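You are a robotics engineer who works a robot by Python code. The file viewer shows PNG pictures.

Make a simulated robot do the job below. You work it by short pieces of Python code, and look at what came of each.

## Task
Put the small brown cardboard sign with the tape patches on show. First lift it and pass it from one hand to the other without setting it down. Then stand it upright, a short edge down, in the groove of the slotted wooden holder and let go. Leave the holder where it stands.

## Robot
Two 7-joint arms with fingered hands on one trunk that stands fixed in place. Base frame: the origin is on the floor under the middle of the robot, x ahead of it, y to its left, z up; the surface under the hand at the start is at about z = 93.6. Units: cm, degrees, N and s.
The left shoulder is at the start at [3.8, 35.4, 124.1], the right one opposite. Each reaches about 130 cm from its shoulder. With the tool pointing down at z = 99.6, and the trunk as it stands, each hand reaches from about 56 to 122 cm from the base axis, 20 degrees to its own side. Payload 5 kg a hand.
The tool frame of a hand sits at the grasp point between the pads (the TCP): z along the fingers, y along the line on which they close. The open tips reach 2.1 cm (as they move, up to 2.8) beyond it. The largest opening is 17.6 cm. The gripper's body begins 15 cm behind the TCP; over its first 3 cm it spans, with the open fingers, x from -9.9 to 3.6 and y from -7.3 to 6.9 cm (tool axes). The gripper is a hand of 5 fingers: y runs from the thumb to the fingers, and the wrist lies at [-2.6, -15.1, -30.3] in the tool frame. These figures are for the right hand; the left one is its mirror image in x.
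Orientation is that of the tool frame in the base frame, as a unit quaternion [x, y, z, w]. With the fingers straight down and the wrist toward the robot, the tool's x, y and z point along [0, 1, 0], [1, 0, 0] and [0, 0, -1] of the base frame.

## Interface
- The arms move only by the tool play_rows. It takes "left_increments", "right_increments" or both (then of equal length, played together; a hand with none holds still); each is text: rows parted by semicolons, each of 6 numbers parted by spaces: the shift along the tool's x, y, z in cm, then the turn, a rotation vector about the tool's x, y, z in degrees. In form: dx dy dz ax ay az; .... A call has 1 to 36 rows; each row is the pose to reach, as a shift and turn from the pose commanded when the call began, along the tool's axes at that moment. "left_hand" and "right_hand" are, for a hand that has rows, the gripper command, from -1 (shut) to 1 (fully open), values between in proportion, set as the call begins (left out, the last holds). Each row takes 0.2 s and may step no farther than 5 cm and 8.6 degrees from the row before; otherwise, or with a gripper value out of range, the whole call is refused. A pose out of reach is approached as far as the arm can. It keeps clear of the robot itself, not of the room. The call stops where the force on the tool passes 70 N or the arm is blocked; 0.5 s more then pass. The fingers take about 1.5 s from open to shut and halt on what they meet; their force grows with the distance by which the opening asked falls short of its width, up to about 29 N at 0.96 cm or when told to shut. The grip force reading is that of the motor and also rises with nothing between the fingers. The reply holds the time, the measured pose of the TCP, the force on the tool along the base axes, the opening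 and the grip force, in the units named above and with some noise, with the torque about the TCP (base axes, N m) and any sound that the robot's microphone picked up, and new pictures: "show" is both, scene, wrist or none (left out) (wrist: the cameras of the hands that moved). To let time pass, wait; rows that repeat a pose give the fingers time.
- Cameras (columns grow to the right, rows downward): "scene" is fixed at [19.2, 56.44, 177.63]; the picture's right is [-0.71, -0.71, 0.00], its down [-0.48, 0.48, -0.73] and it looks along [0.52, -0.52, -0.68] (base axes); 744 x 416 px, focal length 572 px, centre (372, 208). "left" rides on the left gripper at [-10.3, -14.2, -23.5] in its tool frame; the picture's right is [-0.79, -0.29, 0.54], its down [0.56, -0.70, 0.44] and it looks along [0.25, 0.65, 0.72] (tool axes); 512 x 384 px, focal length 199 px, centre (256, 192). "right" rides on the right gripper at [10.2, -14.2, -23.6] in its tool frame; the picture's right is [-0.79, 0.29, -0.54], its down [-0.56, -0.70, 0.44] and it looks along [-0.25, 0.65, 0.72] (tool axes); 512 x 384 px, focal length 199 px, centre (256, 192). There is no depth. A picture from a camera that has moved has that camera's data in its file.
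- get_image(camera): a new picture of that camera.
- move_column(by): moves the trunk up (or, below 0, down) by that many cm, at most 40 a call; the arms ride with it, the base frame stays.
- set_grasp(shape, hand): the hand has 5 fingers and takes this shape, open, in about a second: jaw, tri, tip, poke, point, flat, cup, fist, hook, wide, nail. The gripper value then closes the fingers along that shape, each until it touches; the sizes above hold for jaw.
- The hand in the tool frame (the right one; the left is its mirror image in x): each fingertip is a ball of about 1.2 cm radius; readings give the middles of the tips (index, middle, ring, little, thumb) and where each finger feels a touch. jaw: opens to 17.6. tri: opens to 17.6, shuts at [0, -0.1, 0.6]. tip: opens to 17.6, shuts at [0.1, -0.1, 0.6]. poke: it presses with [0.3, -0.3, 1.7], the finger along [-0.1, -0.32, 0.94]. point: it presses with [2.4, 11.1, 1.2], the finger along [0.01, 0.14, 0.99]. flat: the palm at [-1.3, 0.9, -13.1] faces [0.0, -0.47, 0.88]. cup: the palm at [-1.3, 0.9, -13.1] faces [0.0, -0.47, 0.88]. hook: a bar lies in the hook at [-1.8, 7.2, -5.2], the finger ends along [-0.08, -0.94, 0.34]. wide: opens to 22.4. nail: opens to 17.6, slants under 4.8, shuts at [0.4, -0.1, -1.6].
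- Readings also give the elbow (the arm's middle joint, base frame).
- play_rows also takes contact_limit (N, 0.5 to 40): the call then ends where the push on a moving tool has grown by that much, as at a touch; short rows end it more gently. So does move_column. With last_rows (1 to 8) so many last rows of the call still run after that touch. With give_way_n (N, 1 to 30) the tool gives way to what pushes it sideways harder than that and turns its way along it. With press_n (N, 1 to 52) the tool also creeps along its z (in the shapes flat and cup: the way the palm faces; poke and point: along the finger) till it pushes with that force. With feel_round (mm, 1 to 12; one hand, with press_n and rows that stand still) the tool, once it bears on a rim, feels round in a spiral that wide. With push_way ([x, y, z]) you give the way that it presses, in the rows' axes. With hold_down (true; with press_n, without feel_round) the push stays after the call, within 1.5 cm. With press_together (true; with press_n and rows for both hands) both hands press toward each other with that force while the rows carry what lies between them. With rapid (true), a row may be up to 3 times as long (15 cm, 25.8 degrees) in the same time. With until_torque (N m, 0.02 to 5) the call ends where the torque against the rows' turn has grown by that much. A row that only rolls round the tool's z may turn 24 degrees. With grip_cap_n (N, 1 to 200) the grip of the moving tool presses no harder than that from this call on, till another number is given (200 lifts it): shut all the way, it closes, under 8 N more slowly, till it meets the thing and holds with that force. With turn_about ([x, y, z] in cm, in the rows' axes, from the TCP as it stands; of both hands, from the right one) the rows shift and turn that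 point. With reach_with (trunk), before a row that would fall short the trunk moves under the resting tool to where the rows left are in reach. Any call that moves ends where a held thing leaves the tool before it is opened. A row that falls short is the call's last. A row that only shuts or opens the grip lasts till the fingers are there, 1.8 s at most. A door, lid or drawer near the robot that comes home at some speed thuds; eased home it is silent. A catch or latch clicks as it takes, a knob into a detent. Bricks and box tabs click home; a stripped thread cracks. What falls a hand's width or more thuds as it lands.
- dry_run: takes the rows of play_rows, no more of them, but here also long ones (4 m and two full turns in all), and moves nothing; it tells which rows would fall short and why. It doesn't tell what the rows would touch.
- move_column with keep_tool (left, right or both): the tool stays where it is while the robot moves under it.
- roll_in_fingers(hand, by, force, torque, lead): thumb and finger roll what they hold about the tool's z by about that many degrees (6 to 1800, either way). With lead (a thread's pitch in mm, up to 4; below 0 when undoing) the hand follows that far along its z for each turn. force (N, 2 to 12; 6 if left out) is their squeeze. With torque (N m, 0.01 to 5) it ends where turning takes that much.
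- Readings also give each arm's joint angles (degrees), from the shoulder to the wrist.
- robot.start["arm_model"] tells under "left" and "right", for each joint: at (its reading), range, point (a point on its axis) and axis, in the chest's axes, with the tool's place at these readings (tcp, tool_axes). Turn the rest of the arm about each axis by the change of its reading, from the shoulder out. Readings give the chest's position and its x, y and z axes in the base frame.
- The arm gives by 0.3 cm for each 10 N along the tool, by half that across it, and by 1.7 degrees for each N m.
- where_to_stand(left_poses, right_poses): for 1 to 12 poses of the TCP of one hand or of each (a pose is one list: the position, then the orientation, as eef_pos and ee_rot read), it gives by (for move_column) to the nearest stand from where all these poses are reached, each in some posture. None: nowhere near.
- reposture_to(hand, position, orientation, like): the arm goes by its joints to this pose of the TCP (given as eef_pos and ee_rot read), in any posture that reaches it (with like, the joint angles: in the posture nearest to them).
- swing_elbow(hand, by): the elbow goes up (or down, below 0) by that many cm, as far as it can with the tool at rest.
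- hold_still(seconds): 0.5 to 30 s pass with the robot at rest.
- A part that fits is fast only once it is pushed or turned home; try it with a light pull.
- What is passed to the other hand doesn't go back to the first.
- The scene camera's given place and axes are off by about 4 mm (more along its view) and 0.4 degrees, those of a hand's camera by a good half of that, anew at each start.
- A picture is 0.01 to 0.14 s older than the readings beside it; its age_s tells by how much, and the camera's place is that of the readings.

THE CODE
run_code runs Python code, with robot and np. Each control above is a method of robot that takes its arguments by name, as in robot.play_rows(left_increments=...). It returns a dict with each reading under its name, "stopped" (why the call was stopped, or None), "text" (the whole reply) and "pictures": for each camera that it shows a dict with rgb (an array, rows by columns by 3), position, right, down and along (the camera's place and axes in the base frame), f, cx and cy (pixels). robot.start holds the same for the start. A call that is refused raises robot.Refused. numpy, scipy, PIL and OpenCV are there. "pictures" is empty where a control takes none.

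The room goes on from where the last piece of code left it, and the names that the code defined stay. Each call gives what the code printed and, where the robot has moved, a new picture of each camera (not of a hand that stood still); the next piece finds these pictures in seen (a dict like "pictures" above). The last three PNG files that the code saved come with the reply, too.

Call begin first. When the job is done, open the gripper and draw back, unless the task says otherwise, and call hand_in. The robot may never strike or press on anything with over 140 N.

Request:
begin()

```text
The code runs in /workdir/runs/start0.
time_s: 0.0
left_eef_pos: [65.59, 57.73, 119.57]
left_ee_rot: [0.707, 0.707, -0.001, -0.001]
left_force: [0.1, 0.8, 0.0]
left_ft_torque: [-0.02, 0.03, -0.01]
left_opening: 17.57
left_grip_force: 0.0
left_shape: jaw
left_fingertips: [[-1.13, 9.92, 0.68], [1.89, 10.0, 0.7], [4.85, 10.11, 0.04], [7.56, 9.79, -3.16], [-0.04, -10.13, 0.4]]
left_joint angles: [62.5, 61.6, -11.5, 115.6, 69.7, -111.0, 29.8]
left_elbow: [26.5, 78.69, 114.33]
right_eef_pos: [75.32, -13.12, 117.32]
right_ee_rot: [0.708, 0.707, 0.0, 0.0]
right_force: [0.1, -0.4, 0.0]
right_ft_torque: [-0.01, 0.01, -0.01]
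right_opening: 17.58
right_grip_force: 0.1
right_shape: jaw
right_fingertips: [[1.17, 9.98, 0.62], [-1.84, 10.01, 0.73], [-4.84, 10.13, -0.01], [-7.52, 9.78, -3.21], [-0.02, -10.15, 0.41]]
right_joint angles: [85.7, 21.3, -48.8, 107.5, 50.9, -116.7, 60.5]
right_elbow: [50.81, -51.21, 119.53]
trunk travel left (down, up): [-40.0, 40.1]
chest position: [3.63, -0.01, 124.03]
chest axes: [[0.9964, -0.0001, -0.0845], [0.0, 1.0, -0.0001], [0.0845, 0.0001, 0.9964]]
at 0 s; pictures: scene, right, left
```

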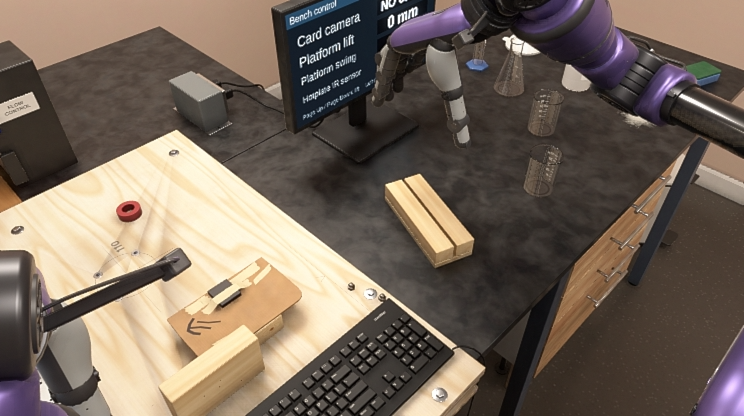

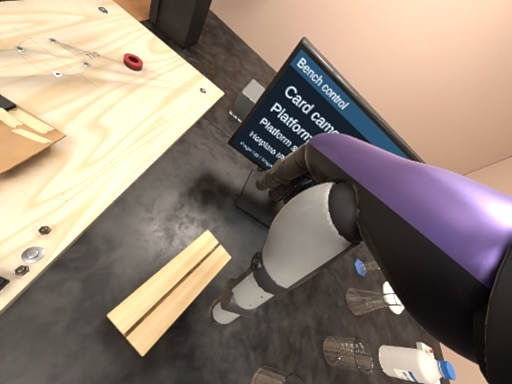

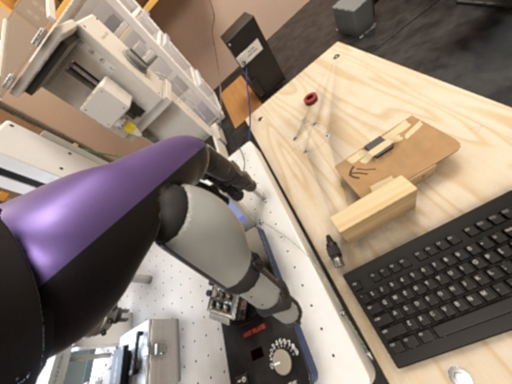

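```python
from PIL import Image
import json
s=robot.start
print(s.keys())
for k,p in s['pictures'].items():
    print(k,{a:b for a,b in p.items() if a!='rgb'}, p['rgb'].shape)
print(s['arm_model'])
def save(p,name,box=None,sc=2):
    im=Image.fromarray(p['rgb'].astype(np.uint8))
    if box: im=im.crop(box)
    im=im.resize((int(im.width*sc),int(im.height*sc)),Image.LANCZOS)
    im.save(name)
P0=s['pictures']
save(P0['scene'],'a.png',(140,230,340,416),5)
save(P0['left'],'b.png',(310,90,490,270),5)
save(P0['scene'],'c.png',(360,150,500,290),6)
```

```text
dict_keys(['stopped', 'text', 'time_s', 'left_eef_pos', 'left_ee_rot', 'left_force', 'left_ft_torque', 'left_opening', 'left_grip_force', 'left_shape', 'left_fingertips', 'left_joint angles', 'left_elbow', 'right_eef_pos', 'right_ee_rot', 'right_force', 'right_ft_torque', 'right_opening', 'right_grip_force', 'right_shape', 'right_fingertips', 'right_joint angles', 'right_elbow', 'trunk travel left (down, up)', 'chest position', 'chest axes', 'pictures', 'arm_model'])
scene {'position': array([ 19.2 ,  56.44, 177.63]), 'right': array([-0.7086, -0.7056,  0.    ]), 'down': array([-0.4823,  0.4843, -0.73  ]), 'along': array([ 0.5151, -0.5173, -0.6835]), 'f': 571.5, 'cx': 372.0, 'cy': 208.0, 'age_s': 0.064} (416, 744, 3)
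right {'position': array([ 60.96,  -2.89, 140.99]), 'right': array([ 0.2875, -0.7911,  0.54  ]), 'down': array([-0.7032, -0.5571, -0.4419]), 'along': array([ 0.6504, -0.2527, -0.7163]), 'f': 199.0, 'cx': 256.0, 'cy': 192.0, 'age_s': 0.034} (384, 512, 3)
left {'position': array([ 51.45,  47.47, 143.02]), 'right': array([-0.2878, -0.7895, -0.5422]), 'down': array([-0.7041,  0.5581, -0.439 ]), 'along': array([ 0.6491,  0.2555, -0.7165]), 'f': 199.0, 'cx': 256.0, 'cy': 192.0, 'age_s': 0.019} (384, 512, 3)
{'left': {'at': [62.46, 61.56, -11.52, 115.59, 69.67, -110.99, 29.79], 'range': [[-66.0, 170.0], [-23.0, 147.0], [-147.0, 147.0], [2.0, 144.0], [-164.0, 164.0], [-115.0, 115.0], [-172.0, 172.0]], 'point': [[0.21, 26.82, -0.06], [0.21, 35.4, -0.06], [6.58, 48.57, -3.26], [23.64, 78.94, -7.81], [31.23, 74.84, 4.7], [42.36, 60.25, 30.1], [46.08, 60.26, 26.05]], 'axis': [[0.0, -1.0, -0.0001], [0.4495, -0.0001, 0.8933], [-0.4254, -0.8793, 0.214], [0.6799, -0.4666, -0.5658], [-0.355, 0.4657, -0.8106], [-0.3655, -0.8672, -0.3382], [-0.6762, -0.0023, 0.7367]], 'slides': [False, False, False, False, False, False, False], 'tcp': [60.29, 57.71, 1.42], 'tool_axes': [[-0.0006, 1.0, 0.0026], [0.9953, 0.0004, 0.0966], [0.0966, 0.0026, -0.9953]]}, 'right': {'at': [85.65, 21.31, -48.81, 107.47, 50.86, -116.71, 60.49], 'range': [[-66.0, 170.0], [-23.0, 147.0], [-147.0, 147.0], [2.0, 144.0], [-164.0, 164.0], [-115.0, 115.0], [-172.0, 172.0]], 'point': [[0.21, -26.85, -0.06], [0.21, -35.43, -0.06], [14.14, -40.87, -0.92], [47.78, -51.0, -0.57], [51.68, -40.03, 9.2], [52.3, -15.66, 28.89], [56.03, -15.67, 24.84]], 'axis': [[0.0, -1.0, -0.0001], [-0.0614, 0.0001, -0.9981], [0.9298, -0.3635, -0.0573], [-0.1927, -0.6137, 0.7657], [0.0198, 0.7777, 0.6283], [0.6393, -0.493, 0.5901], [0.6778, -0.0013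, -0.7353]], 'slides': [False, False, False, False, False, False, False], 'tcp': [70.29, -13.08, 0.26], 'tool_axes': [[0.0013, 1.0, -0.0006], [0.9951, -0.0012, 0.0988], [0.0988, -0.0007, -0.9951]]}}
at 0 s; pictures: a.png, b.png, c.png
```

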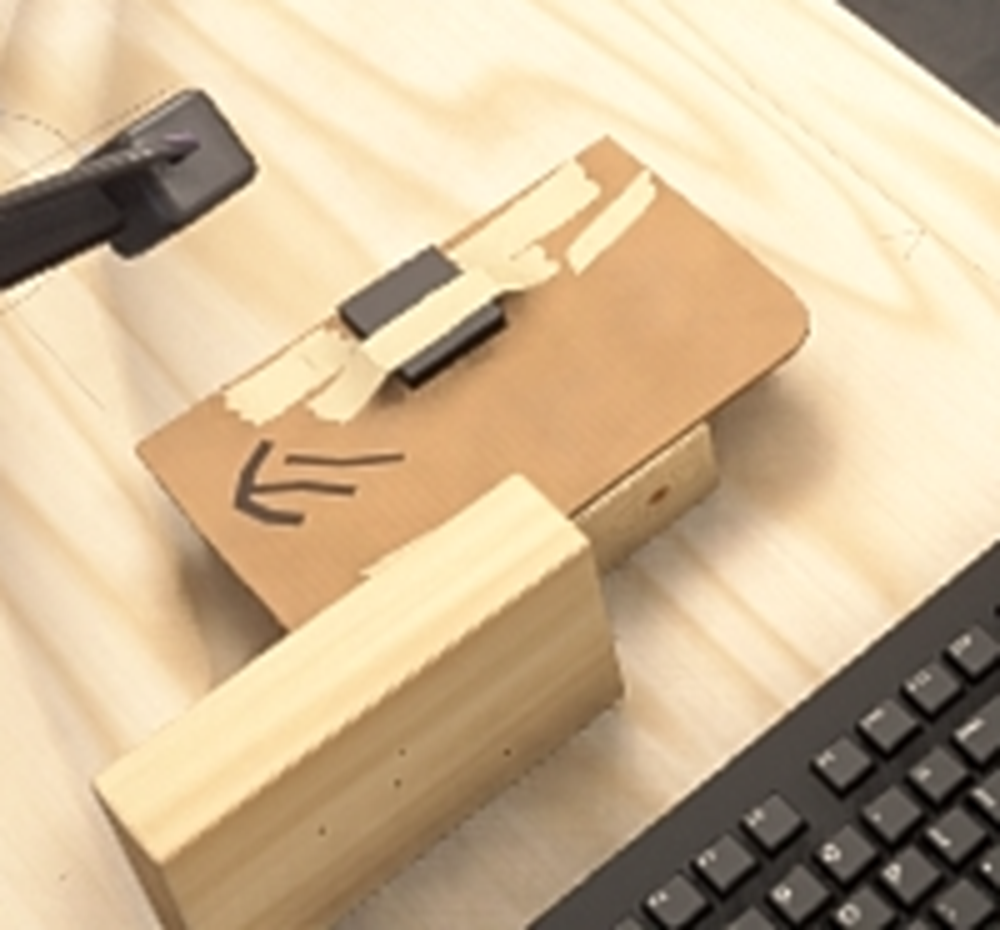

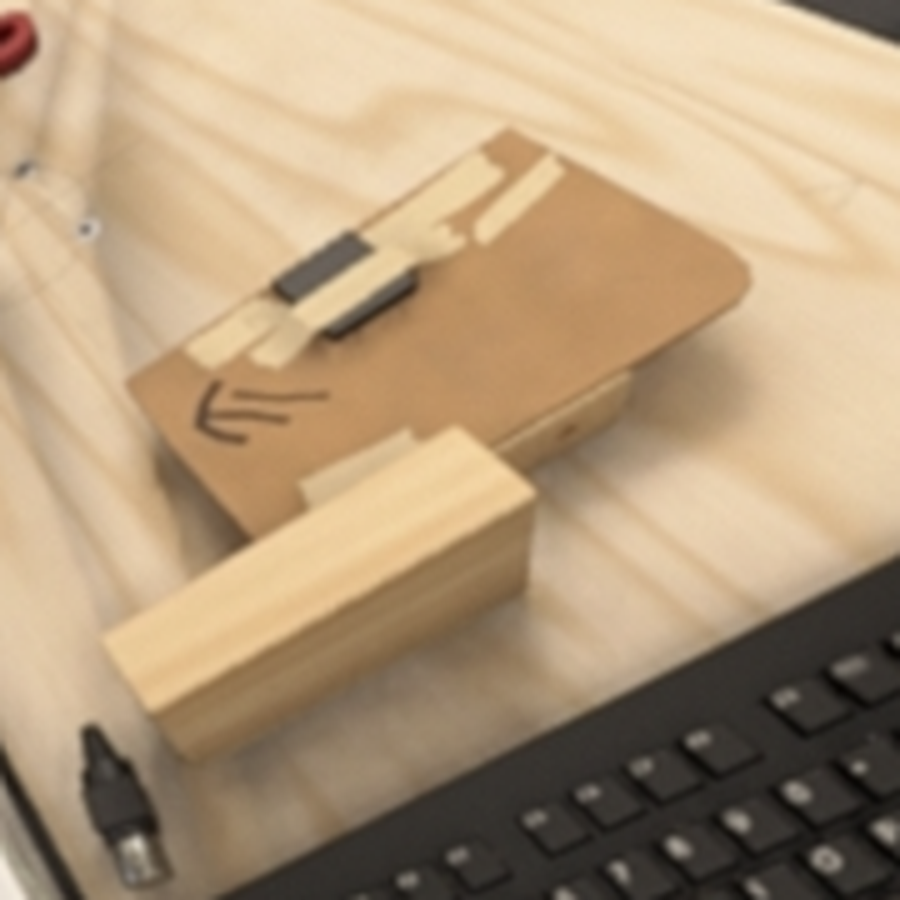

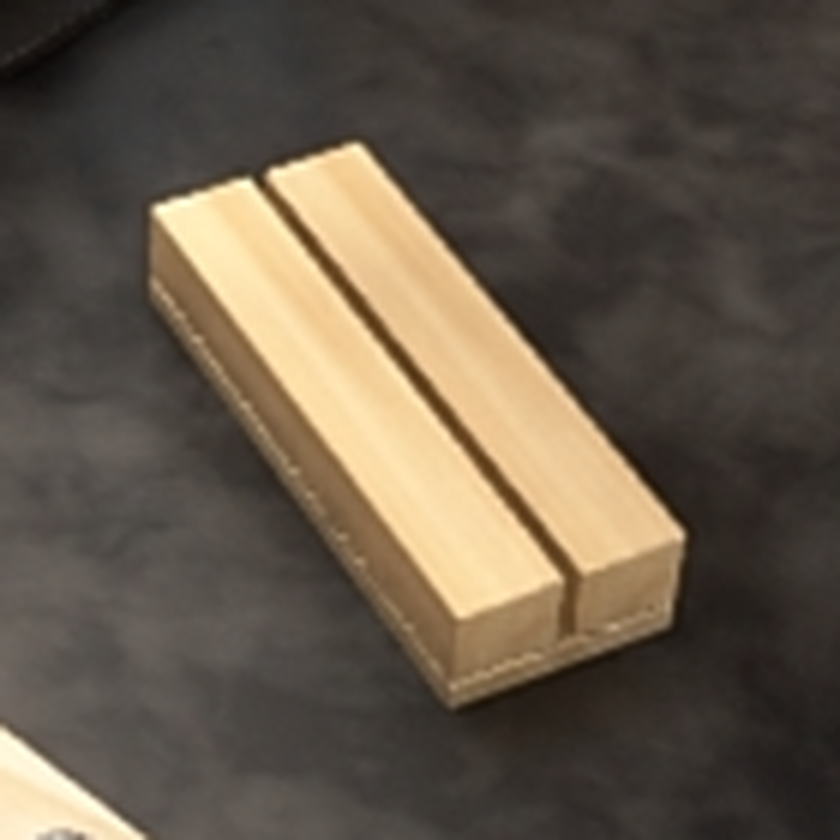

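```python
from scipy.spatial.transform import Rotation as Rot
np.set_printoptions(precision=2,suppress=True,linewidth=150)
def ray(p,u,v):
    d=np.array(p['along'])+np.array(p['right'])*(u-p['cx'])/p['f']+np.array(p['down'])*(v-p['cy'])/p['f']
    return np.array(p['position']),d/np.linalg.norm(d)
def tri(obs):
    A=np.zeros((3,3));b=np.zeros(3);rs=[]
    for p,u,v in obs:
        o,d=ray(p,u,v);M=np.eye(3)-np.outer(d,d);A+=M;b+=M@o;rs.append((o,M))
    x=np.linalg.solve(A,b)
    return x,np.array([np.linalg.norm(M@(x-o)) for o,M in rs])
def onz(p,u,v,z):
    o,d=ray(p,u,v);return o+d*(z-o[2])/d[2]
def proj(p,X):
    d=np.array(X)-p['position'];zz=d@p['along']
    return np.array([p['cx']+p['f']*(d@p['right'])/zz,p['cy']+p['f']*(d@p['down'])/zz])
save(P0['right'],'a.png',(0,60,120,200),6)
save(P0['right'],'b.png',(90,215,250,370),6)
S=lambda x,y:(P0['scene'],140+x/5,230+y/5)
L=lambda x,y:(P0['left'],310+x/5,90+y/5)
for n,o in dict(c1=[S(607,135),L(507,127)],c2=[S(135,447),L(125,385)],blkA=[S(520,475),L(457,427)],blkB=[S(590,540),L(537,492)],blkC=[S(95,785),L(103,640)],blkD=[S(162,862),L(150,712)],blkbot=[S(624,695),L(528,595)],sup=[S(707,425),L(630,372)],mag=[S(433,245),L(352,232)]).items():
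    print(n,*tri(o))
```

```text
c1 [84.15 20.41 97.85] [0.32 0.32]
c2 [ 76.4  42.2 107.8] [0.15 0.15]
blkA [ 68.96  34.23 105.36] [0.35 0.35]
blkB [ 65.57  34.16 105.39] [0.35 0.35]
blkC [ 67.97  48.57 106.92] [0.11 0.11]
blkD [ 64.8   48.54 106.82] [0.2 0.2]
blkbot [65.07 34.55 97.89] [0.38 0.38]
sup [69.97 26.9  99.79] [0.33 0.33]
mag [ 82.05  29.19 100.62] [0.4 0.4]
at 0 s; pictures: a.png, b.png
```

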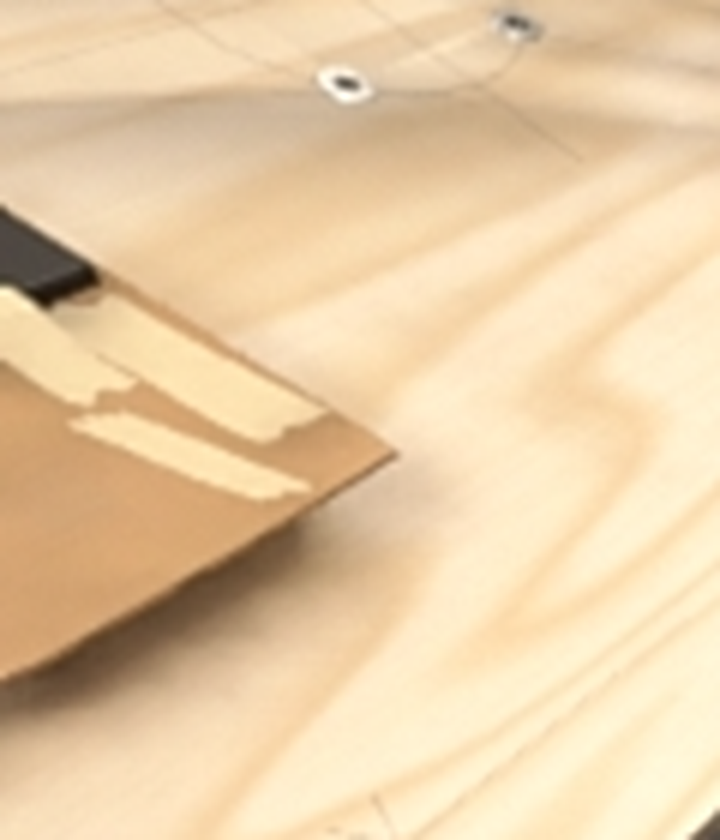

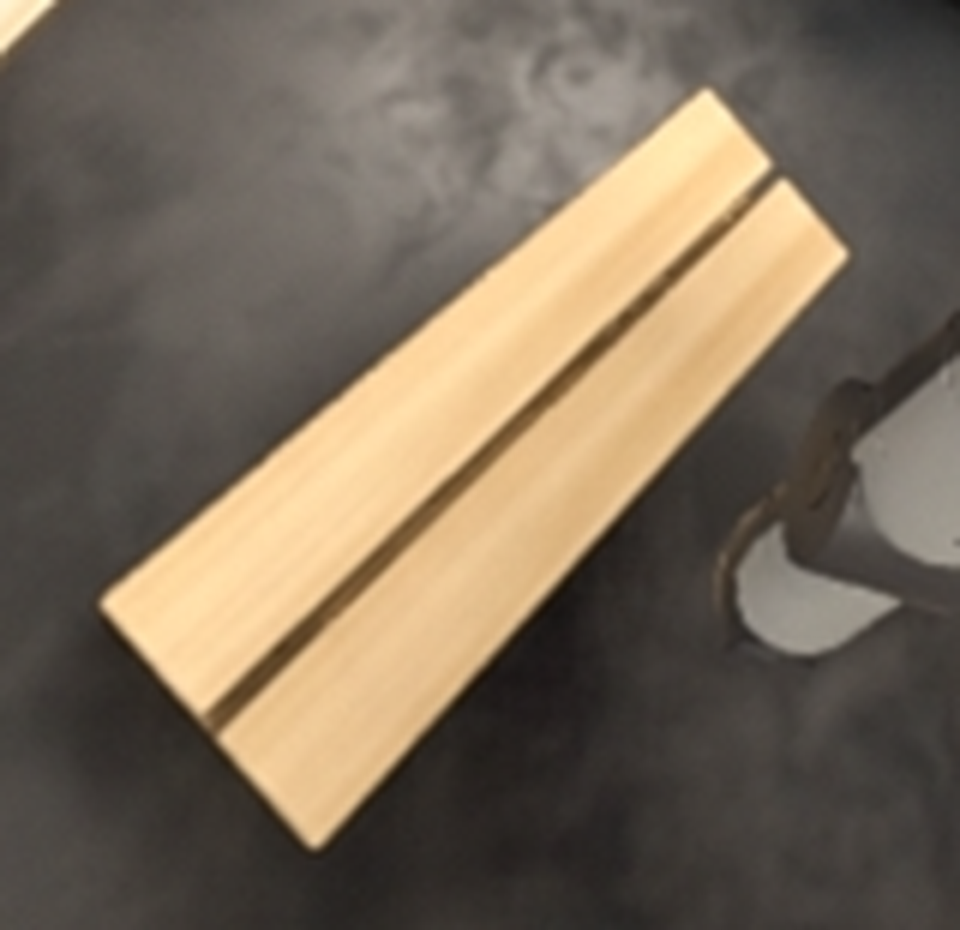

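```python
R1=lambda x,y:(P0['right'],0+x/6,60+y/6)
R2=lambda x,y:(P0['right'],90+x/6,215+y/6)
S2=lambda x,y:(P0['scene'],360+x/6,150+y/6)
for n,o in dict(c1=[S(607,135),L(507,127),R1(399,455)],mag=[S(433,245),L(352,232),R1(97,272)],
  hA=[S2(152,207),R2(708,87)],hB=[S2(360,142),R2(851,256)],hC=[S2(455,617),R2(98,603)],hD=[S2(685,537),R2(316,853)],
  g1=[S2(250,178),R2(772,163)],g2=[S2(265,174),R2(785,178)],g3=[S2(562,580),R2(203,716)],g4=[S2(580,574),R2(218,735)],
  ring=[(P0['scene'],129,209),(P0['left'],311,98),(P0['right'],133,61)],
  corner=[(P0['scene'],177,130),(P0['left'],337,41),(P0['right'],224,95)],
  screw=[(P0['scene'],174,152),(P0['left'],336,56),(P0['right'],203,90)],
  ).items():
    print(n,*tri(o))
for z in (100,101,102,103):
    print(z,onz(*S(607,135),z),onz(*S(135,447),z),onz(*S(830,335),z),onz(*L(507,127),z),onz(*L(125,385),z))
```

```text
c1 [82.44 21.54 99.98] [0.41 0.35 0.13]
mag [ 81.8   29.3  100.92] [0.41 0.39 0.03]
hA [ 81.53 -10.4   98.77] [0.2 0.2]
hB [ 78.61 -18.23  98.86] [0.26 0.26]
hC [61.13 -2.83 99.19] [0.29 0.29]
hD [ 58.25 -10.66  99.15] [0.28 0.28]
g1 [ 80.14 -13.93  98.86] [0.17 0.17]
g2 [ 80.03 -14.68  98.63] [0.22 0.22]
g3 [59.87 -6.51 99.05] [0.28 0.28]
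g4 [59.63 -7.08 99.08] [0.26 0.26]
ring [114.26  31.49  97.56] [0.36 0.43 0.14]
corner [135.28   8.52  95.22] [0.41 0.47 0.3 ]
screw [126.74  14.23  96.17] [0.41 0.41 0.18]
100 [ 82.76  21.14 100.  ] [ 82.68  40.48 100.  ] [ 70.02  21.34 100.  ] [ 82.26  21.96 100.  ] [ 82.04  41.19 100.  ]
101 [ 81.94  21.6  101.  ] [ 81.86  40.68 101.  ] [ 69.36  21.8  101.  ] [ 81.54  22.55 101.  ] [ 81.33  41.33 101.  ]
102 [ 81.12  22.05 102.  ] [ 81.04  40.89 102.  ] [ 68.71  22.25 102.  ] [ 80.83  23.14 102.  ] [ 80.62  41.48 102.  ]
103 [ 80.31  22.51 103.  ] [ 80.23  41.1  103.  ] [ 68.05  22.7  103.  ] [ 80.11  23.73 103.  ] [ 79.91  41.62 103.  ]
at 0 s; pictures: none, as the robot has not moved
```

```python
sc=P0['scene'];rc=P0['right']
print('monitor TL',*tri([(sc,272,7),(rc,304,38)]))
print('monitor BL',*tri([(sc,291,134),(rc,228,142)]))
print('mon base',onz(sc,360,163,93.6),onz(sc,419,126,93.6),onz(sc,313,135,93.6))
print('beakers',onz(sc,538,187,93.6),onz(sc,541,128,93.6),onz(sc,509,88,93.6))
print('holder bottom',onz(*S2(452,710),93.6),onz(*S2(672,627),93.6),onz(*S2(150,295),93.6))
print('platform',onz(sc,485,367,96),onz(sc,177,130,96))
print('kbd',onz(sc,390,299,98),onz(sc,455,349,98),onz(sc,246,416,98))
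state={'last':robot.start}
def pose(h):
    r=state['last']
    return np.array(r[h+'_eef_pos'],float),Rot.from_quat(r[h+'_ee_rot'])
def frame(y,z):
    z=np.array(z,float);z/=np.linalg.norm(z);y=np.array(y,float);y-=z*(y@z);y/=np.linalg.norm(y)
    return Rot.from_matrix(np.c_[np.cross(y,z),y,z])
def down(yaw):
    a=np.radians(yaw);return frame([np.cos(a),np.sin(a),0],[0,0,-1])
def mkrows(h,p,R=None,step=3.0,ang=6.0,n=None,start=None,hold=0):
    p0,R0=start if start else pose(h)
    if R is None:R=R0
    d=R0.inv().apply(np.array(p,float)-p0);rv=(R0.inv()*R).as_rotvec(degrees=True)
    if n is None:n=max(1,int(np.ceil(max(np.linalg.norm(d)/step,np.linalg.norm(rv)/ang))))
    rows=[np.r_[d*k/n,rv*k/n] for k in range(1,n+1)]
    rows+=[rows[-1]]*hold
    return rows
fmt=lambda rows:'; '.join(' '.join('%.3f'%v for v in r) for r in rows)
def rep(r,hs=('left','right')):
    print('t',r.get('time_s'),'stopped:',r['stopped'])
    for h in hs:
        print(' ',h,r[h+'_eef_pos'],r[h+'_ee_rot'],'F',r[h+'_force'],'T',r[h+'_ft_torque'],'open',r[h+'_opening'],'grip',r[h+'_grip_force'],'q',r[h+'_joint angles'],'elb',r[h+'_elbow'])
def go(h,p,R=None,step=3.0,ang=6.0,n=None,grip=None,hold=0,quiet=False,**kw):
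    rows=mkrows(h,p,R,step,ang,n,hold=hold)
    a={h+'_increments':fmt(rows)}
    if grip is not None:a[h+'_hand']=grip
    r=robot.play_rows(**a,**kw);state['last']=r
    if not quiet:rep(r,(h,))
    return r
def dry(h,p,R=None,**k):
    r=robot.dry_run(**{h+'_increments':fmt(mkrows(h,p,R,**k))});print(r['text']);return r
def snap(c):
    r=robot.get_image(camera=c);return r['pictures'][c]
dry('left',[78,36,120],down(0))
dry('right',[72,8,120],down(80))
```

```text
monitor TL [104.82  -3.3  132.48] [0.04 0.04]
monitor BL [103.05  -2.97 104.67] [0.09 0.09]
mon base [ 95.44 -16.13  93.6 ] [ 95.57 -37.18  93.6 ] [111.72 -15.64  93.6 ]
beakers [ 61.04 -38.26  93.6 ] [ 73.13 -58.3   93.6 ] [ 89.96 -68.47  93.6 ]
holder bottom [61.81 -3.7  93.6 ] [ 59.   -11.58  93.6 ] [ 82.51 -11.17  93.6 ]
platform [41.37  8.37 96.  ] [134.22   8.54  96.  ]
kbd [60.62 10.4  98.  ] [46.23 10.31 98.  ] [60.79 40.88 98.  ]
every row is in reach
left fingertips at the last pose, as now bent (base frame): [[87.7, 34.9, 119.4], [87.7, 37.9, 119.3], [87.8, 40.8, 120.0], [87.5, 43.5, 123.2], [67.6, 36.0, 119.5]]
every row is in reach
right fingertips at the last pose, as now bent (base frame): [[72.5, 18.1, 119.5], [75.5, 17.5, 119.4], [78.3, 17.1, 120.1], [80.9, 16.4, 123.3], [70.1, -1.9, 119.7]]
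at 0 s; pictures: scene
```

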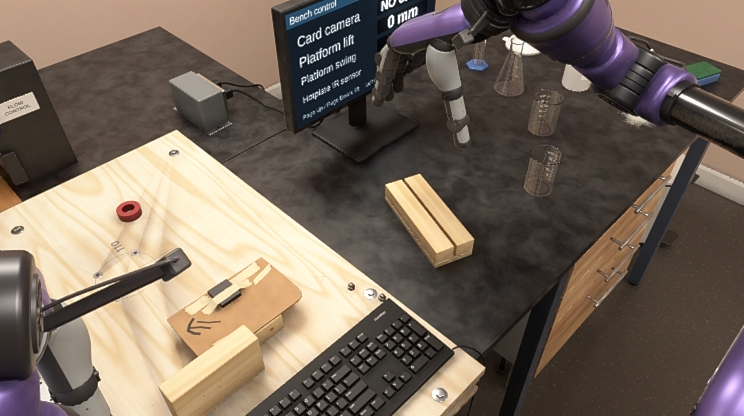

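```python
R=Rot.from_euler('x',15,degrees=True)*down(80)
print(R.as_matrix())
dry('right',[74,2,112],R)
r=go('right',[74,-4,117],down(80))
r=go('right',[74,2,112],R,show='both')
PR1=r['pictures']['right']
save(PR1,'a.png',None,2)
```

```text
[[-0.98  0.17  0.  ]
 [ 0.17  0.95  0.26]
 [ 0.04  0.25 -0.97]]
every row is in reach
right fingertips at the last pose, as now bent (base frame): [[74.5, 11.9, 114.1], [77.5, 11.4, 113.9], [80.4, 10.8, 114.5], [83.0, 9.3, 117.4], [72.1, -7.5, 109.2]]
t 4.0 stopped: None
  right [73.87, -3.98, 117.19] [0.087, 0.996, -0.001, -0.001] F [-0.1, 0.4, 0.0] T [-0.02, -0.03, 0.02] open 17.59 grip 0.0 q [87.3, 20.5, -49.6, 88.3, 90.7, -91.7, -14.3] elb [51.38, -50.21, 120.72]
t 5.0 stopped: None
  right [74.17, 1.95, 111.9] [0.086, 0.988, 0.129, -0.008] F [0.3, -0.1, 1.0] T [0.02, -0.04, 0.0] open 17.55 grip 0.1 q [76.1, 21.6, -46.2, 93.5, 89.6, -77.4, -16.2] elb [49.56, -51.54, 112.13]
at 5 s; pictures: scene, right, a.png
```

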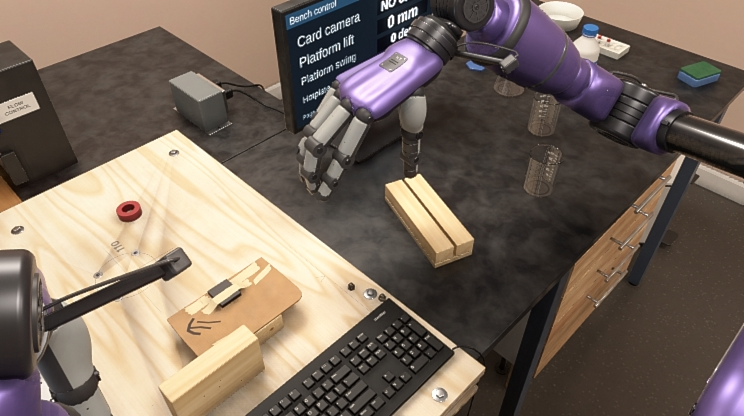

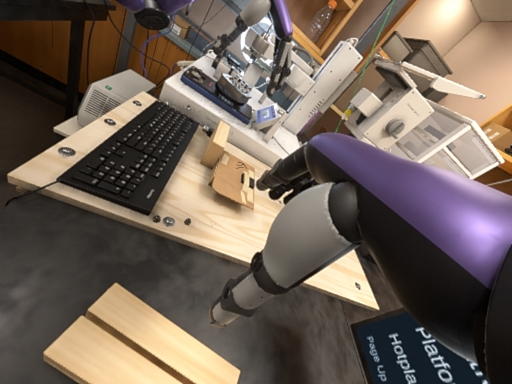

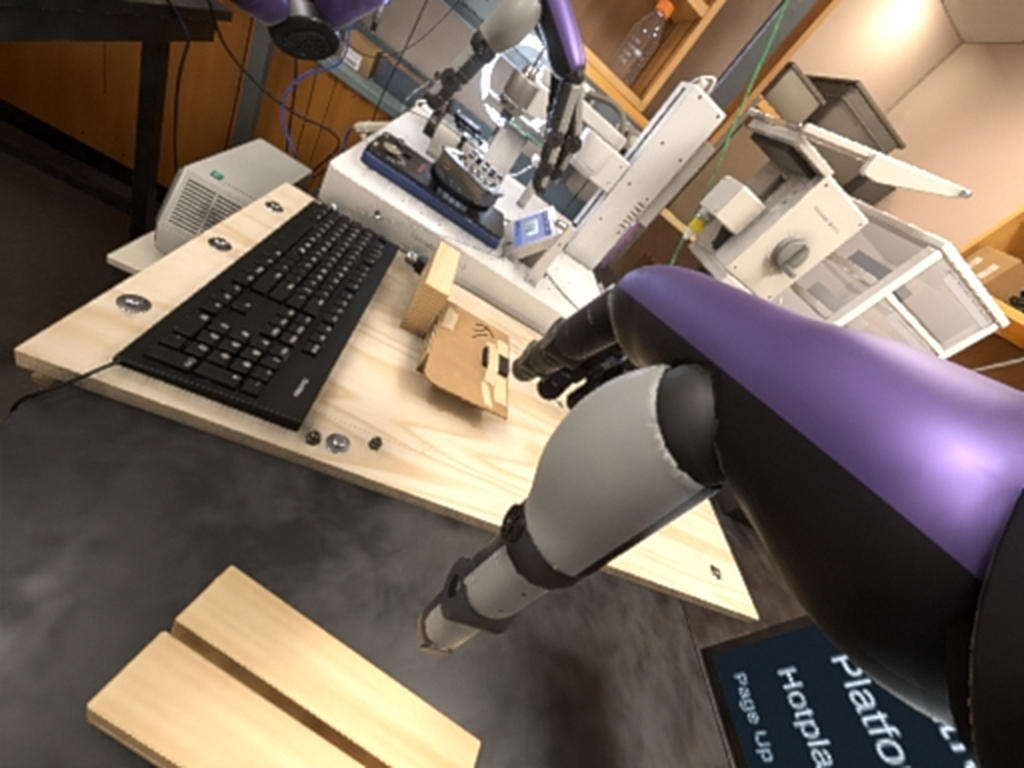

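```python
save(PR1,'a.png',(190,110,280,220),9)
r=go('right',[82,18,113],down(50),show='both')
PR2=r['pictures']['right']
save(PR2,'b.png',None,2)
```

```text
t 6.8 stopped: None
  right [82.07, 17.91, 113.14] [0.344, 0.939, -0.001, -0.003] F [-0.9, -1.2, 1.6] T [0.23, -0.18, -0.05] open 17.56 grip 0.0 q [92.1, 0.1, -60.6, 71.7, 66.5, -81.4, 16.4] elb [53.62, -32.17, 124.32]
at 7 s; pictures: scene, right, a.png, b.png
```

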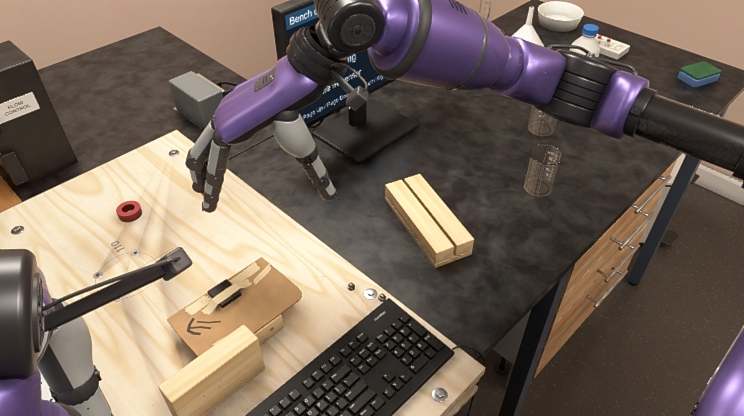

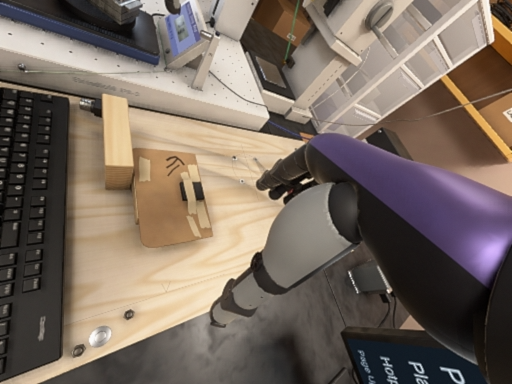

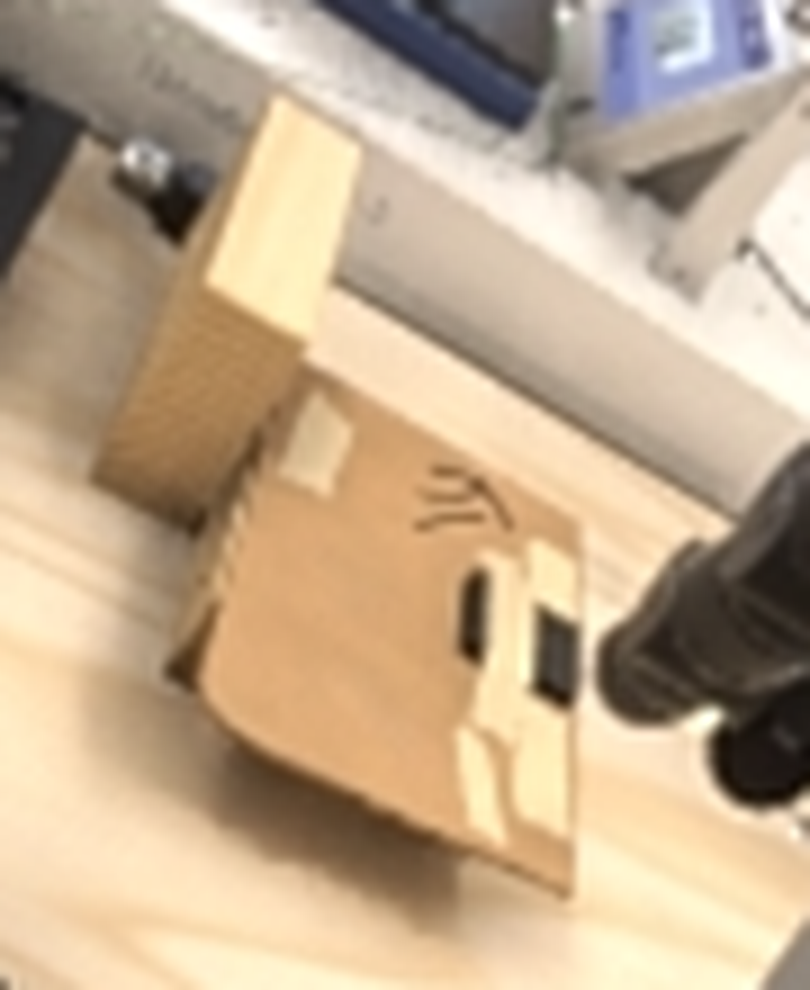

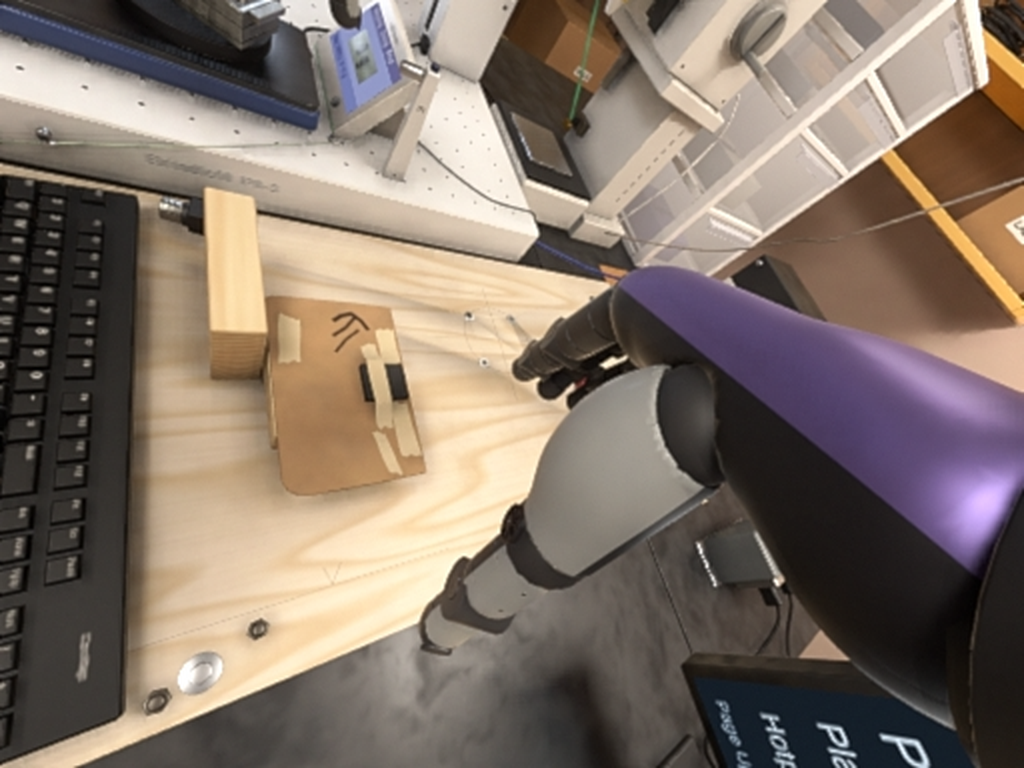

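```python
save(PR2,'a.png',(95,135,225,260),7)
dry('right',[101,24,112],down(50))
r=go('right',[101,24,112],down(50),hold=2,show='both')
PR3=r['pictures']['right']
print(PR3['position'])
save(PR3,'b.png',None,2)
```

```text
right hand would fall short: row 6, 7 (row 6: joint 2 at its end (1 is at the shoulder); short by 2.9 cm and 0.0 degrees; no clear posture reaches the last pose from here; it does with the tool turned by [23.0, -19.0, 0.0] degrees about the base axes; with reach_with the robot looks for a place from which the rows are in reach)
right fingertips at the last pose, as now bent (base frame): [[106.3, 32.6, 111.5], [108.6, 30.7, 111.4], [110.9, 28.9, 112.1], [112.8, 26.9, 115.3], [94.3, 16.4, 111.6]]
t 8.9 stopped: None
  right [95.16, 22.39, 112.26] [0.338, 0.941, -0.004, -0.003] F [0.1, -0.1, -0.6] T [-0.05, -0.06, -0.03] open 17.56 grip 0.0 q [103.1, -17.4, -69.4, 23.4, 82.9, -68.4, -10.3] elb [49.79, -17.41, 132.67]
[ 78.47  18.03 135.98]
at 9 s; pictures: scene, right, a.png, b.png
```

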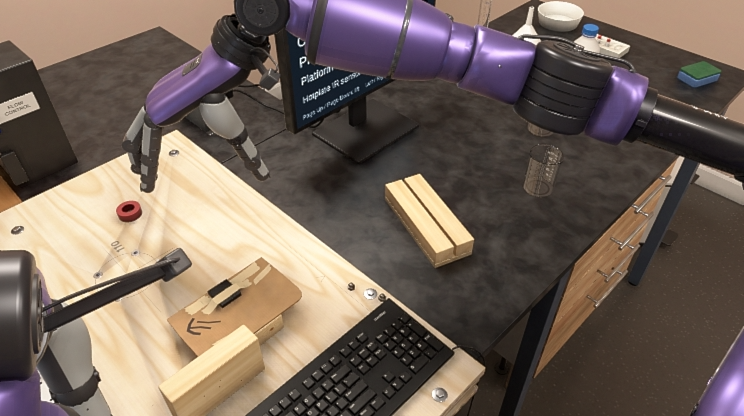

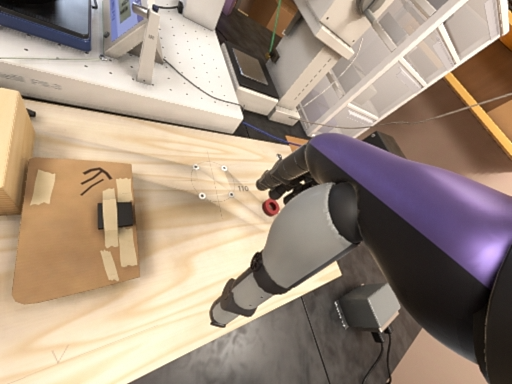

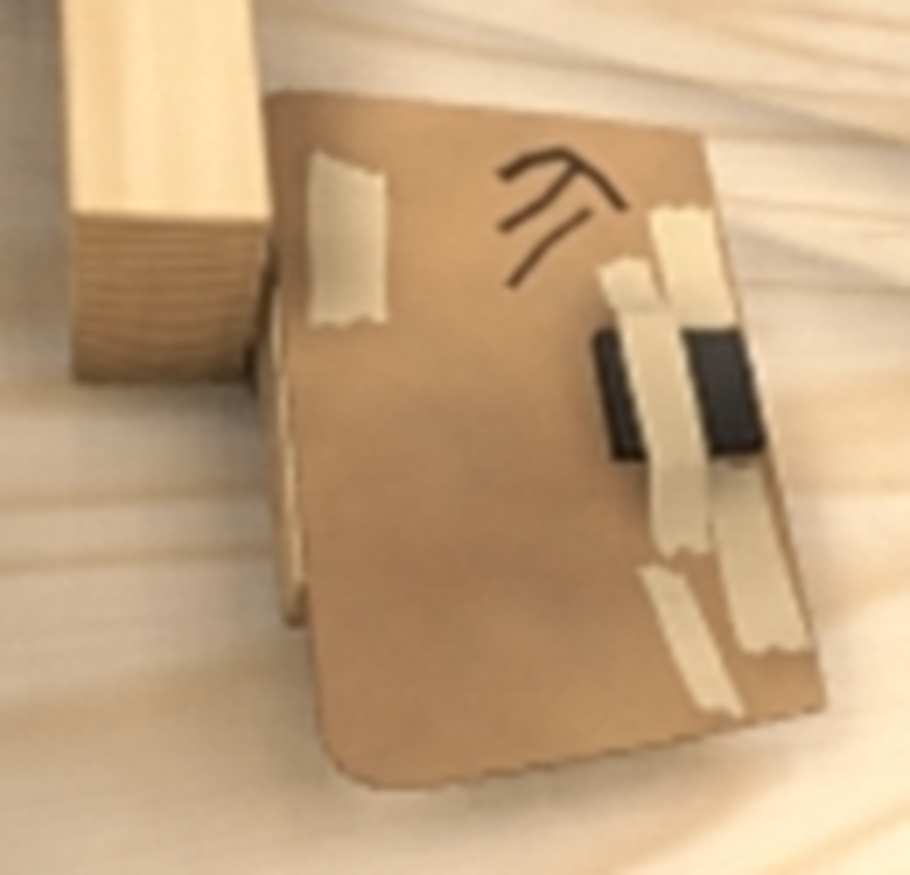

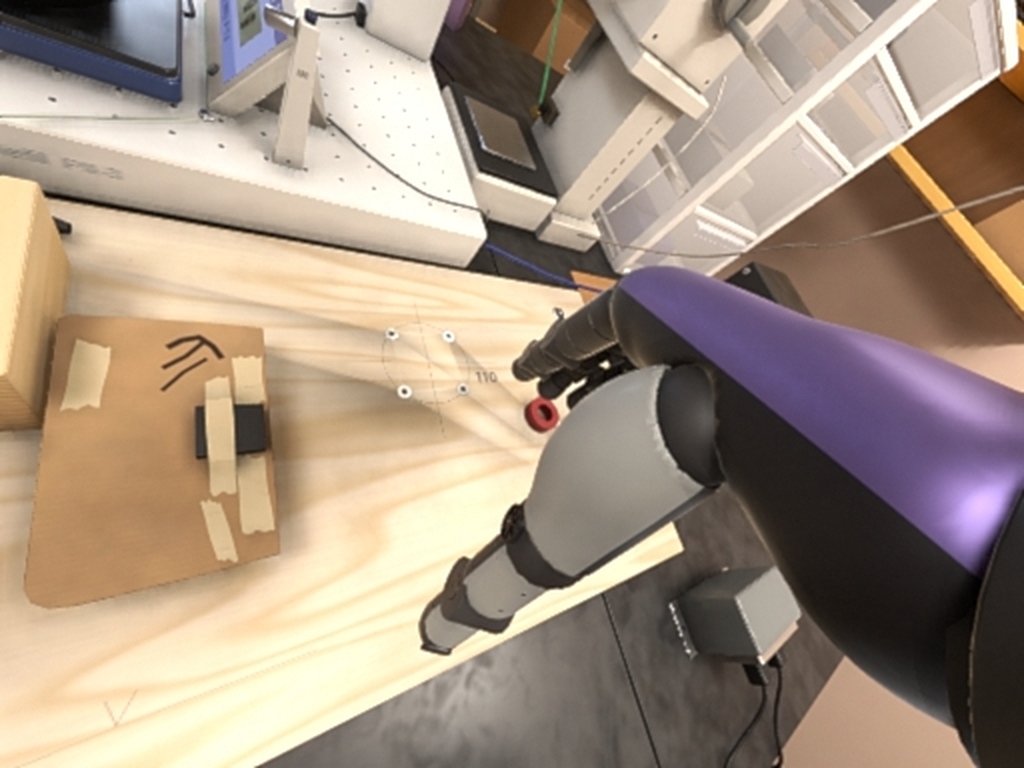

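```python
save(PR3,'a.png',(0,140,160,320),6)
A2=lambda x,y:(PR2,95+x/7,135+y/7)
A1=lambda x,y:(PR1,190+x/9,110+y/9)
A3=lambda x,y:(PR3,x/2,y/2)
print('c1',*tri([S(607,135),R1(399,455),A1(572,897),A2(828,708),A3(280,554)]))
print('c2',*tri([S(135,447),L(125,385),A1(582,520),A2(703,133),A3(263,327)]))
print('c1 right cams',*tri([R1(399,455),A1(572,897),A2(828,708),A3(280,554)]))
print('c2 right cams',*tri([A1(582,520),A2(703,133),A3(263,327)]))
print('blkA',*tri([S(520,475),L(457,427),A1(305,345),A2(270,218)]))
print('blkB',*tri([S(590,540),L(537,492),A1(205,285),A2(70,213)]))
print('blkbot',*tri([S(624,695),L(528,595),A1(92,478),A2(75,382)]))
print('sup top',*tri([S(707,425),L(630,372),A2(298,590)]))
print('sup bot',*tri([S(720,483),A1(165,675),A2(287,625)]))
for z in (100,100.5,101):
    print(z,[onz(*A2(x,y),z) for x,y in [(828,708),(703,133),(400,787),(322,720),(285,330),(300,93)]])
    print(z,[onz(*A3(x,y),z) for x,y in [(280,554),(263,327),(55,606),(25,585),(42,430),(75,315)]])
```

```text
c1 [ 82.29  21.4  100.1 ] [0.33 0.07 0.26 0.16 0.11]
c2 [ 82.24  40.93 100.27] [0.41 0.42 0.09 0.04 0.18]
c1 right cams [82.36 21.57 99.71] [0.09 0.09 0.02 0.07]
c2 right cams [ 82.38  41.2  100.05] [0.02 0.05 0.07]
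blkA [ 69.22  34.04 104.7 ] [0.42 0.31 0.24 0.09]
blkB [ 65.68  33.96 104.8 ] [0.43 0.35 0.19 0.21]
blkbot [65.64 34.12 96.4 ] [0.45 0.4  0.13 0.12]
sup top [69.86 26.84 99.75] [0.36 0.36 0.26]
sup bot [69.79 26.65 96.59] [0.25 0.27 0.24]
100 [array([ 82.21,  21.52, 100.  ]), array([ 82.41,  41.17, 100.  ]), array([ 71.27,  21.47, 100.  ]), array([ 69.82,  23.35, 100.  ]), array([ 69.88,  33.73, 100.  ]), array([ 70.83,  41.33, 100.  ])]
100 [array([ 82.27,  21.52, 100.  ]), array([ 82.35,  41.3 , 100.  ]), array([ 71.08,  21.66, 100.  ]), array([ 69.83,  23.17, 100.  ]), array([ 69.73,  32.53, 100.  ]), array([ 70.63,  41.44, 100.  ])]
100.5 [array([ 81.98,  21.42, 100.5 ]), array([ 82.17,  40.8 , 100.5 ]), array([ 71.18,  21.36, 100.5 ]), array([ 69.76,  23.22, 100.5 ]), array([ 69.81,  33.46, 100.5 ]), array([ 70.75,  40.95, 100.5 ])]
100.5 [array([ 82.22,  21.47, 100.5 ]), array([ 82.3 ,  40.98, 100.5 ]), array([ 71.18,  21.61, 100.5 ]), array([ 69.95,  23.09, 100.5 ]), array([ 69.85,  32.33, 100.5 ]), array([ 70.73,  41.12, 100.5 ])]
101 [array([ 81.75,  21.31, 101.  ]), array([ 81.94,  40.42, 101.  ]), array([ 71.1 ,  21.26, 101.  ]), array([ 69.69,  23.09, 101.  ]), array([ 69.75,  33.19, 101.  ]), array([ 70.67,  40.58, 101.  ])]
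101 [array([ 82.16,  21.42, 101.  ]), array([ 82.24,  40.65, 101.  ]), array([ 71.29,  21.56, 101.  ]), array([ 70.07,  23.02, 101.  ]), array([ 69.97,  32.13, 101.  ]), array([ 70.84,  40.79, 101.  ])]
at 9 s; pictures: a.png
```

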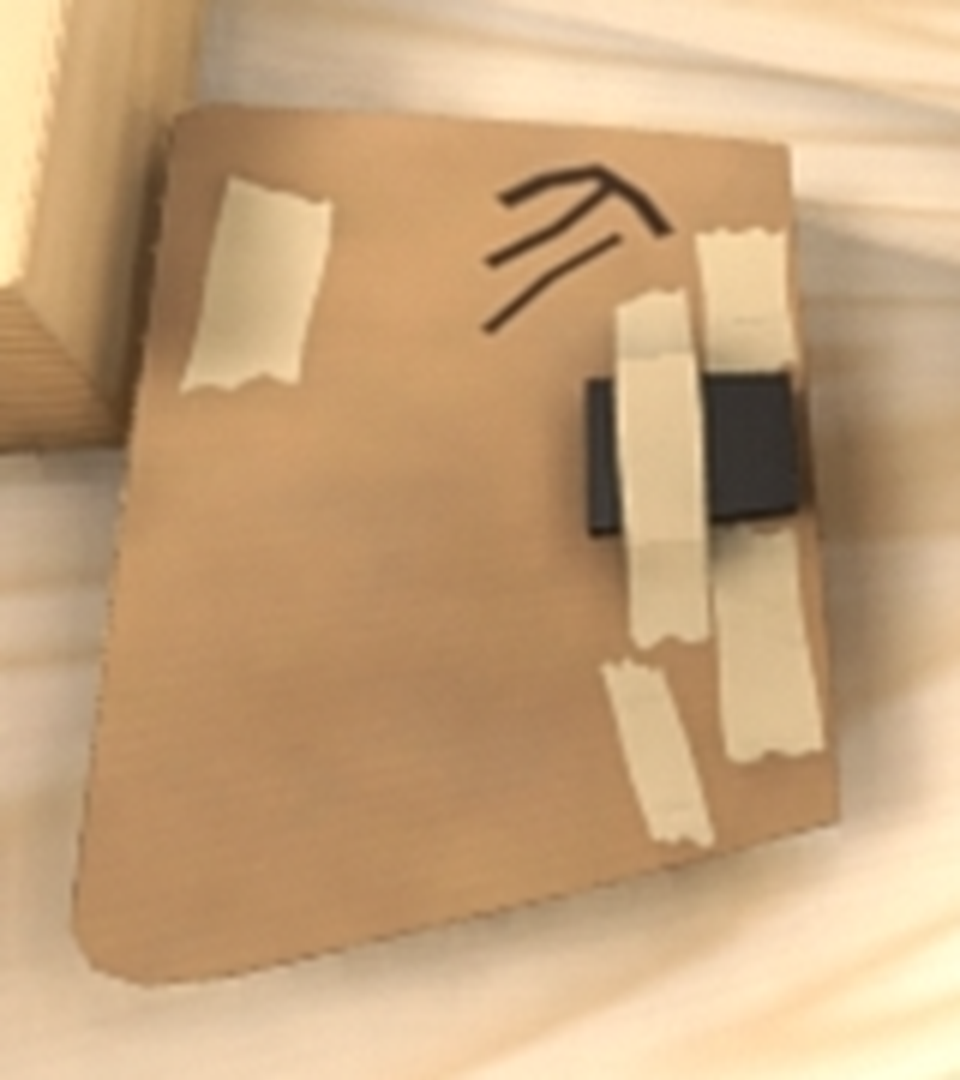

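```python
p,R=pose('right')
r=go('right',p+[-1,-1,1],R,hold=1)
r=go('right',[74,-14,122],down(70),hold=1)
r=robot.set_grasp(shape='tri',hand='left');state['last']=r
print(r['left_fingertips'])
def grip(h,w,n=2,**kw):
    v=float(np.clip(w/17.6*2-1,-1,1))
    r=robot.play_rows(**{h+'_increments':'; '.join(['0 0 0 0 0 0']*n),h+'_hand':v},**kw);state['last']=r
    print(h,'open',r[h+'_opening'],'grip',r[h+'_grip_force'],r[h+'_fingertips'],'F',r[h+'_force'],r['stopped'])
    return r
for w in (12.5,14.5):
    r=grip('left',w)
print(r['text'])
```

```text
t 10.0 stopped: None
  right [93.99, 21.27, 113.25] [0.34, 0.94, 0.004, 0.002] F [-3.3, -0.4, -1.5] T [0.13, -0.53, -0.14] open 17.56 grip 0.1 q [102.3, -11.6, -71.8, 35.2, 82.8, -68.2, -3.7] elb [51.14, -21.69, 132.12]
t 13.5 stopped: None
  right [74.02, -13.72, 121.98] [0.176, 0.984, -0.001, -0.001] F [-0.3, 0.2, 0.2] T [-0.1, 0.07, 0.05] open 17.56 grip 0.0 q [103.8, 36.7, -69.4, 92.5, 105.6, -79.0, -9.6] elb [44.97, -62.89, 132.71]
[[-1.53, 9.85, 0.56], [1.48, 10.04, 0.7], [4.5, -1.29, -9.31], [6.44, -1.62, -10.02], [-0.04, -10.13, 0.4]]
left open 12.6 grip 0.1 [[-1.47, 7.34, 0.76], [1.55, 7.39, 0.74], [4.3, -1.19, -9.72], [6.42, -1.46, -10.84], [-0.02, -7.57, 0.64]] F [0.8, -0.3, -0.5] None
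left open 14.73 grip 0.0 [[-1.47, 8.42, 0.69], [1.62, 8.55, 0.67], [4.3, -1.19, -9.72], [6.42, -1.46, -10.84], [0.04, -8.76, 0.66]] F [-0.4, 0.5, -0.2] None
time_s: 17.4
left_eef_pos: [65.46, 57.69, 119.54]
left_ee_rot: [0.707, 0.707, 0.0, -0.002]
left_force: [-0.4, 0.5, -0.2]
left_mean force: [0.14, 0.12, 0.05]
left_ft_torque: [0.0, 0.01, 0.0]
left_opening: 14.73
left_grip_force: 0.0
left_shape: tri
left_fingertips: [[-1.47, 8.42, 0.69], [1.62, 8.55, 0.67], [4.3, -1.19, -9.72], [6.42, -1.46, -10.84], [0.04, -8.76, 0.66]]
left_joint angles: [62.4, 61.6, -11.5, 115.7, 69.7, -111.1, 29.9]
left_elbow: [26.33, 79.22, 114.72]
right_eef_pos: [73.96, -13.81, 121.94]
right_ee_rot: [0.176, 0.984, 0.0, 0.0]
right_force: [-0.2, 0.2, -0.7]
right_mean force: [-0.31, -0.04, 0.17]
right_ft_torque: [0.03, -0.02, -0.02]
right_opening: 17.56
right_grip_force: 0.1
right_shape: jaw
right_fingertips: [[1.17, 9.98, 0.62], [-1.86, 10.04, 0.71], [-4.84, 10.13, -0.01], [-7.52, 9.78, -3.21], [-0.02, -10.15, 0.41]]
right_joint angles: [103.8, 36.8, -69.3, 92.5, 105.6, -79.0, -9.7]
right_elbow: [44.97, -62.89, 132.71]
left joints allow a turn about the tool's z of: [150.0, -140.0]
trunk travel left (down, up): [-40.0, 40.1]
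chest position: [3.56, 0.03, 124.17]
chest axes: [[0.9964, 0.0001, -0.0842], [-0.0001, 1.0, -0.0001], [0.0842, 0.0001, 0.9964]]
at 17 s; pictures: scene, right, left
```

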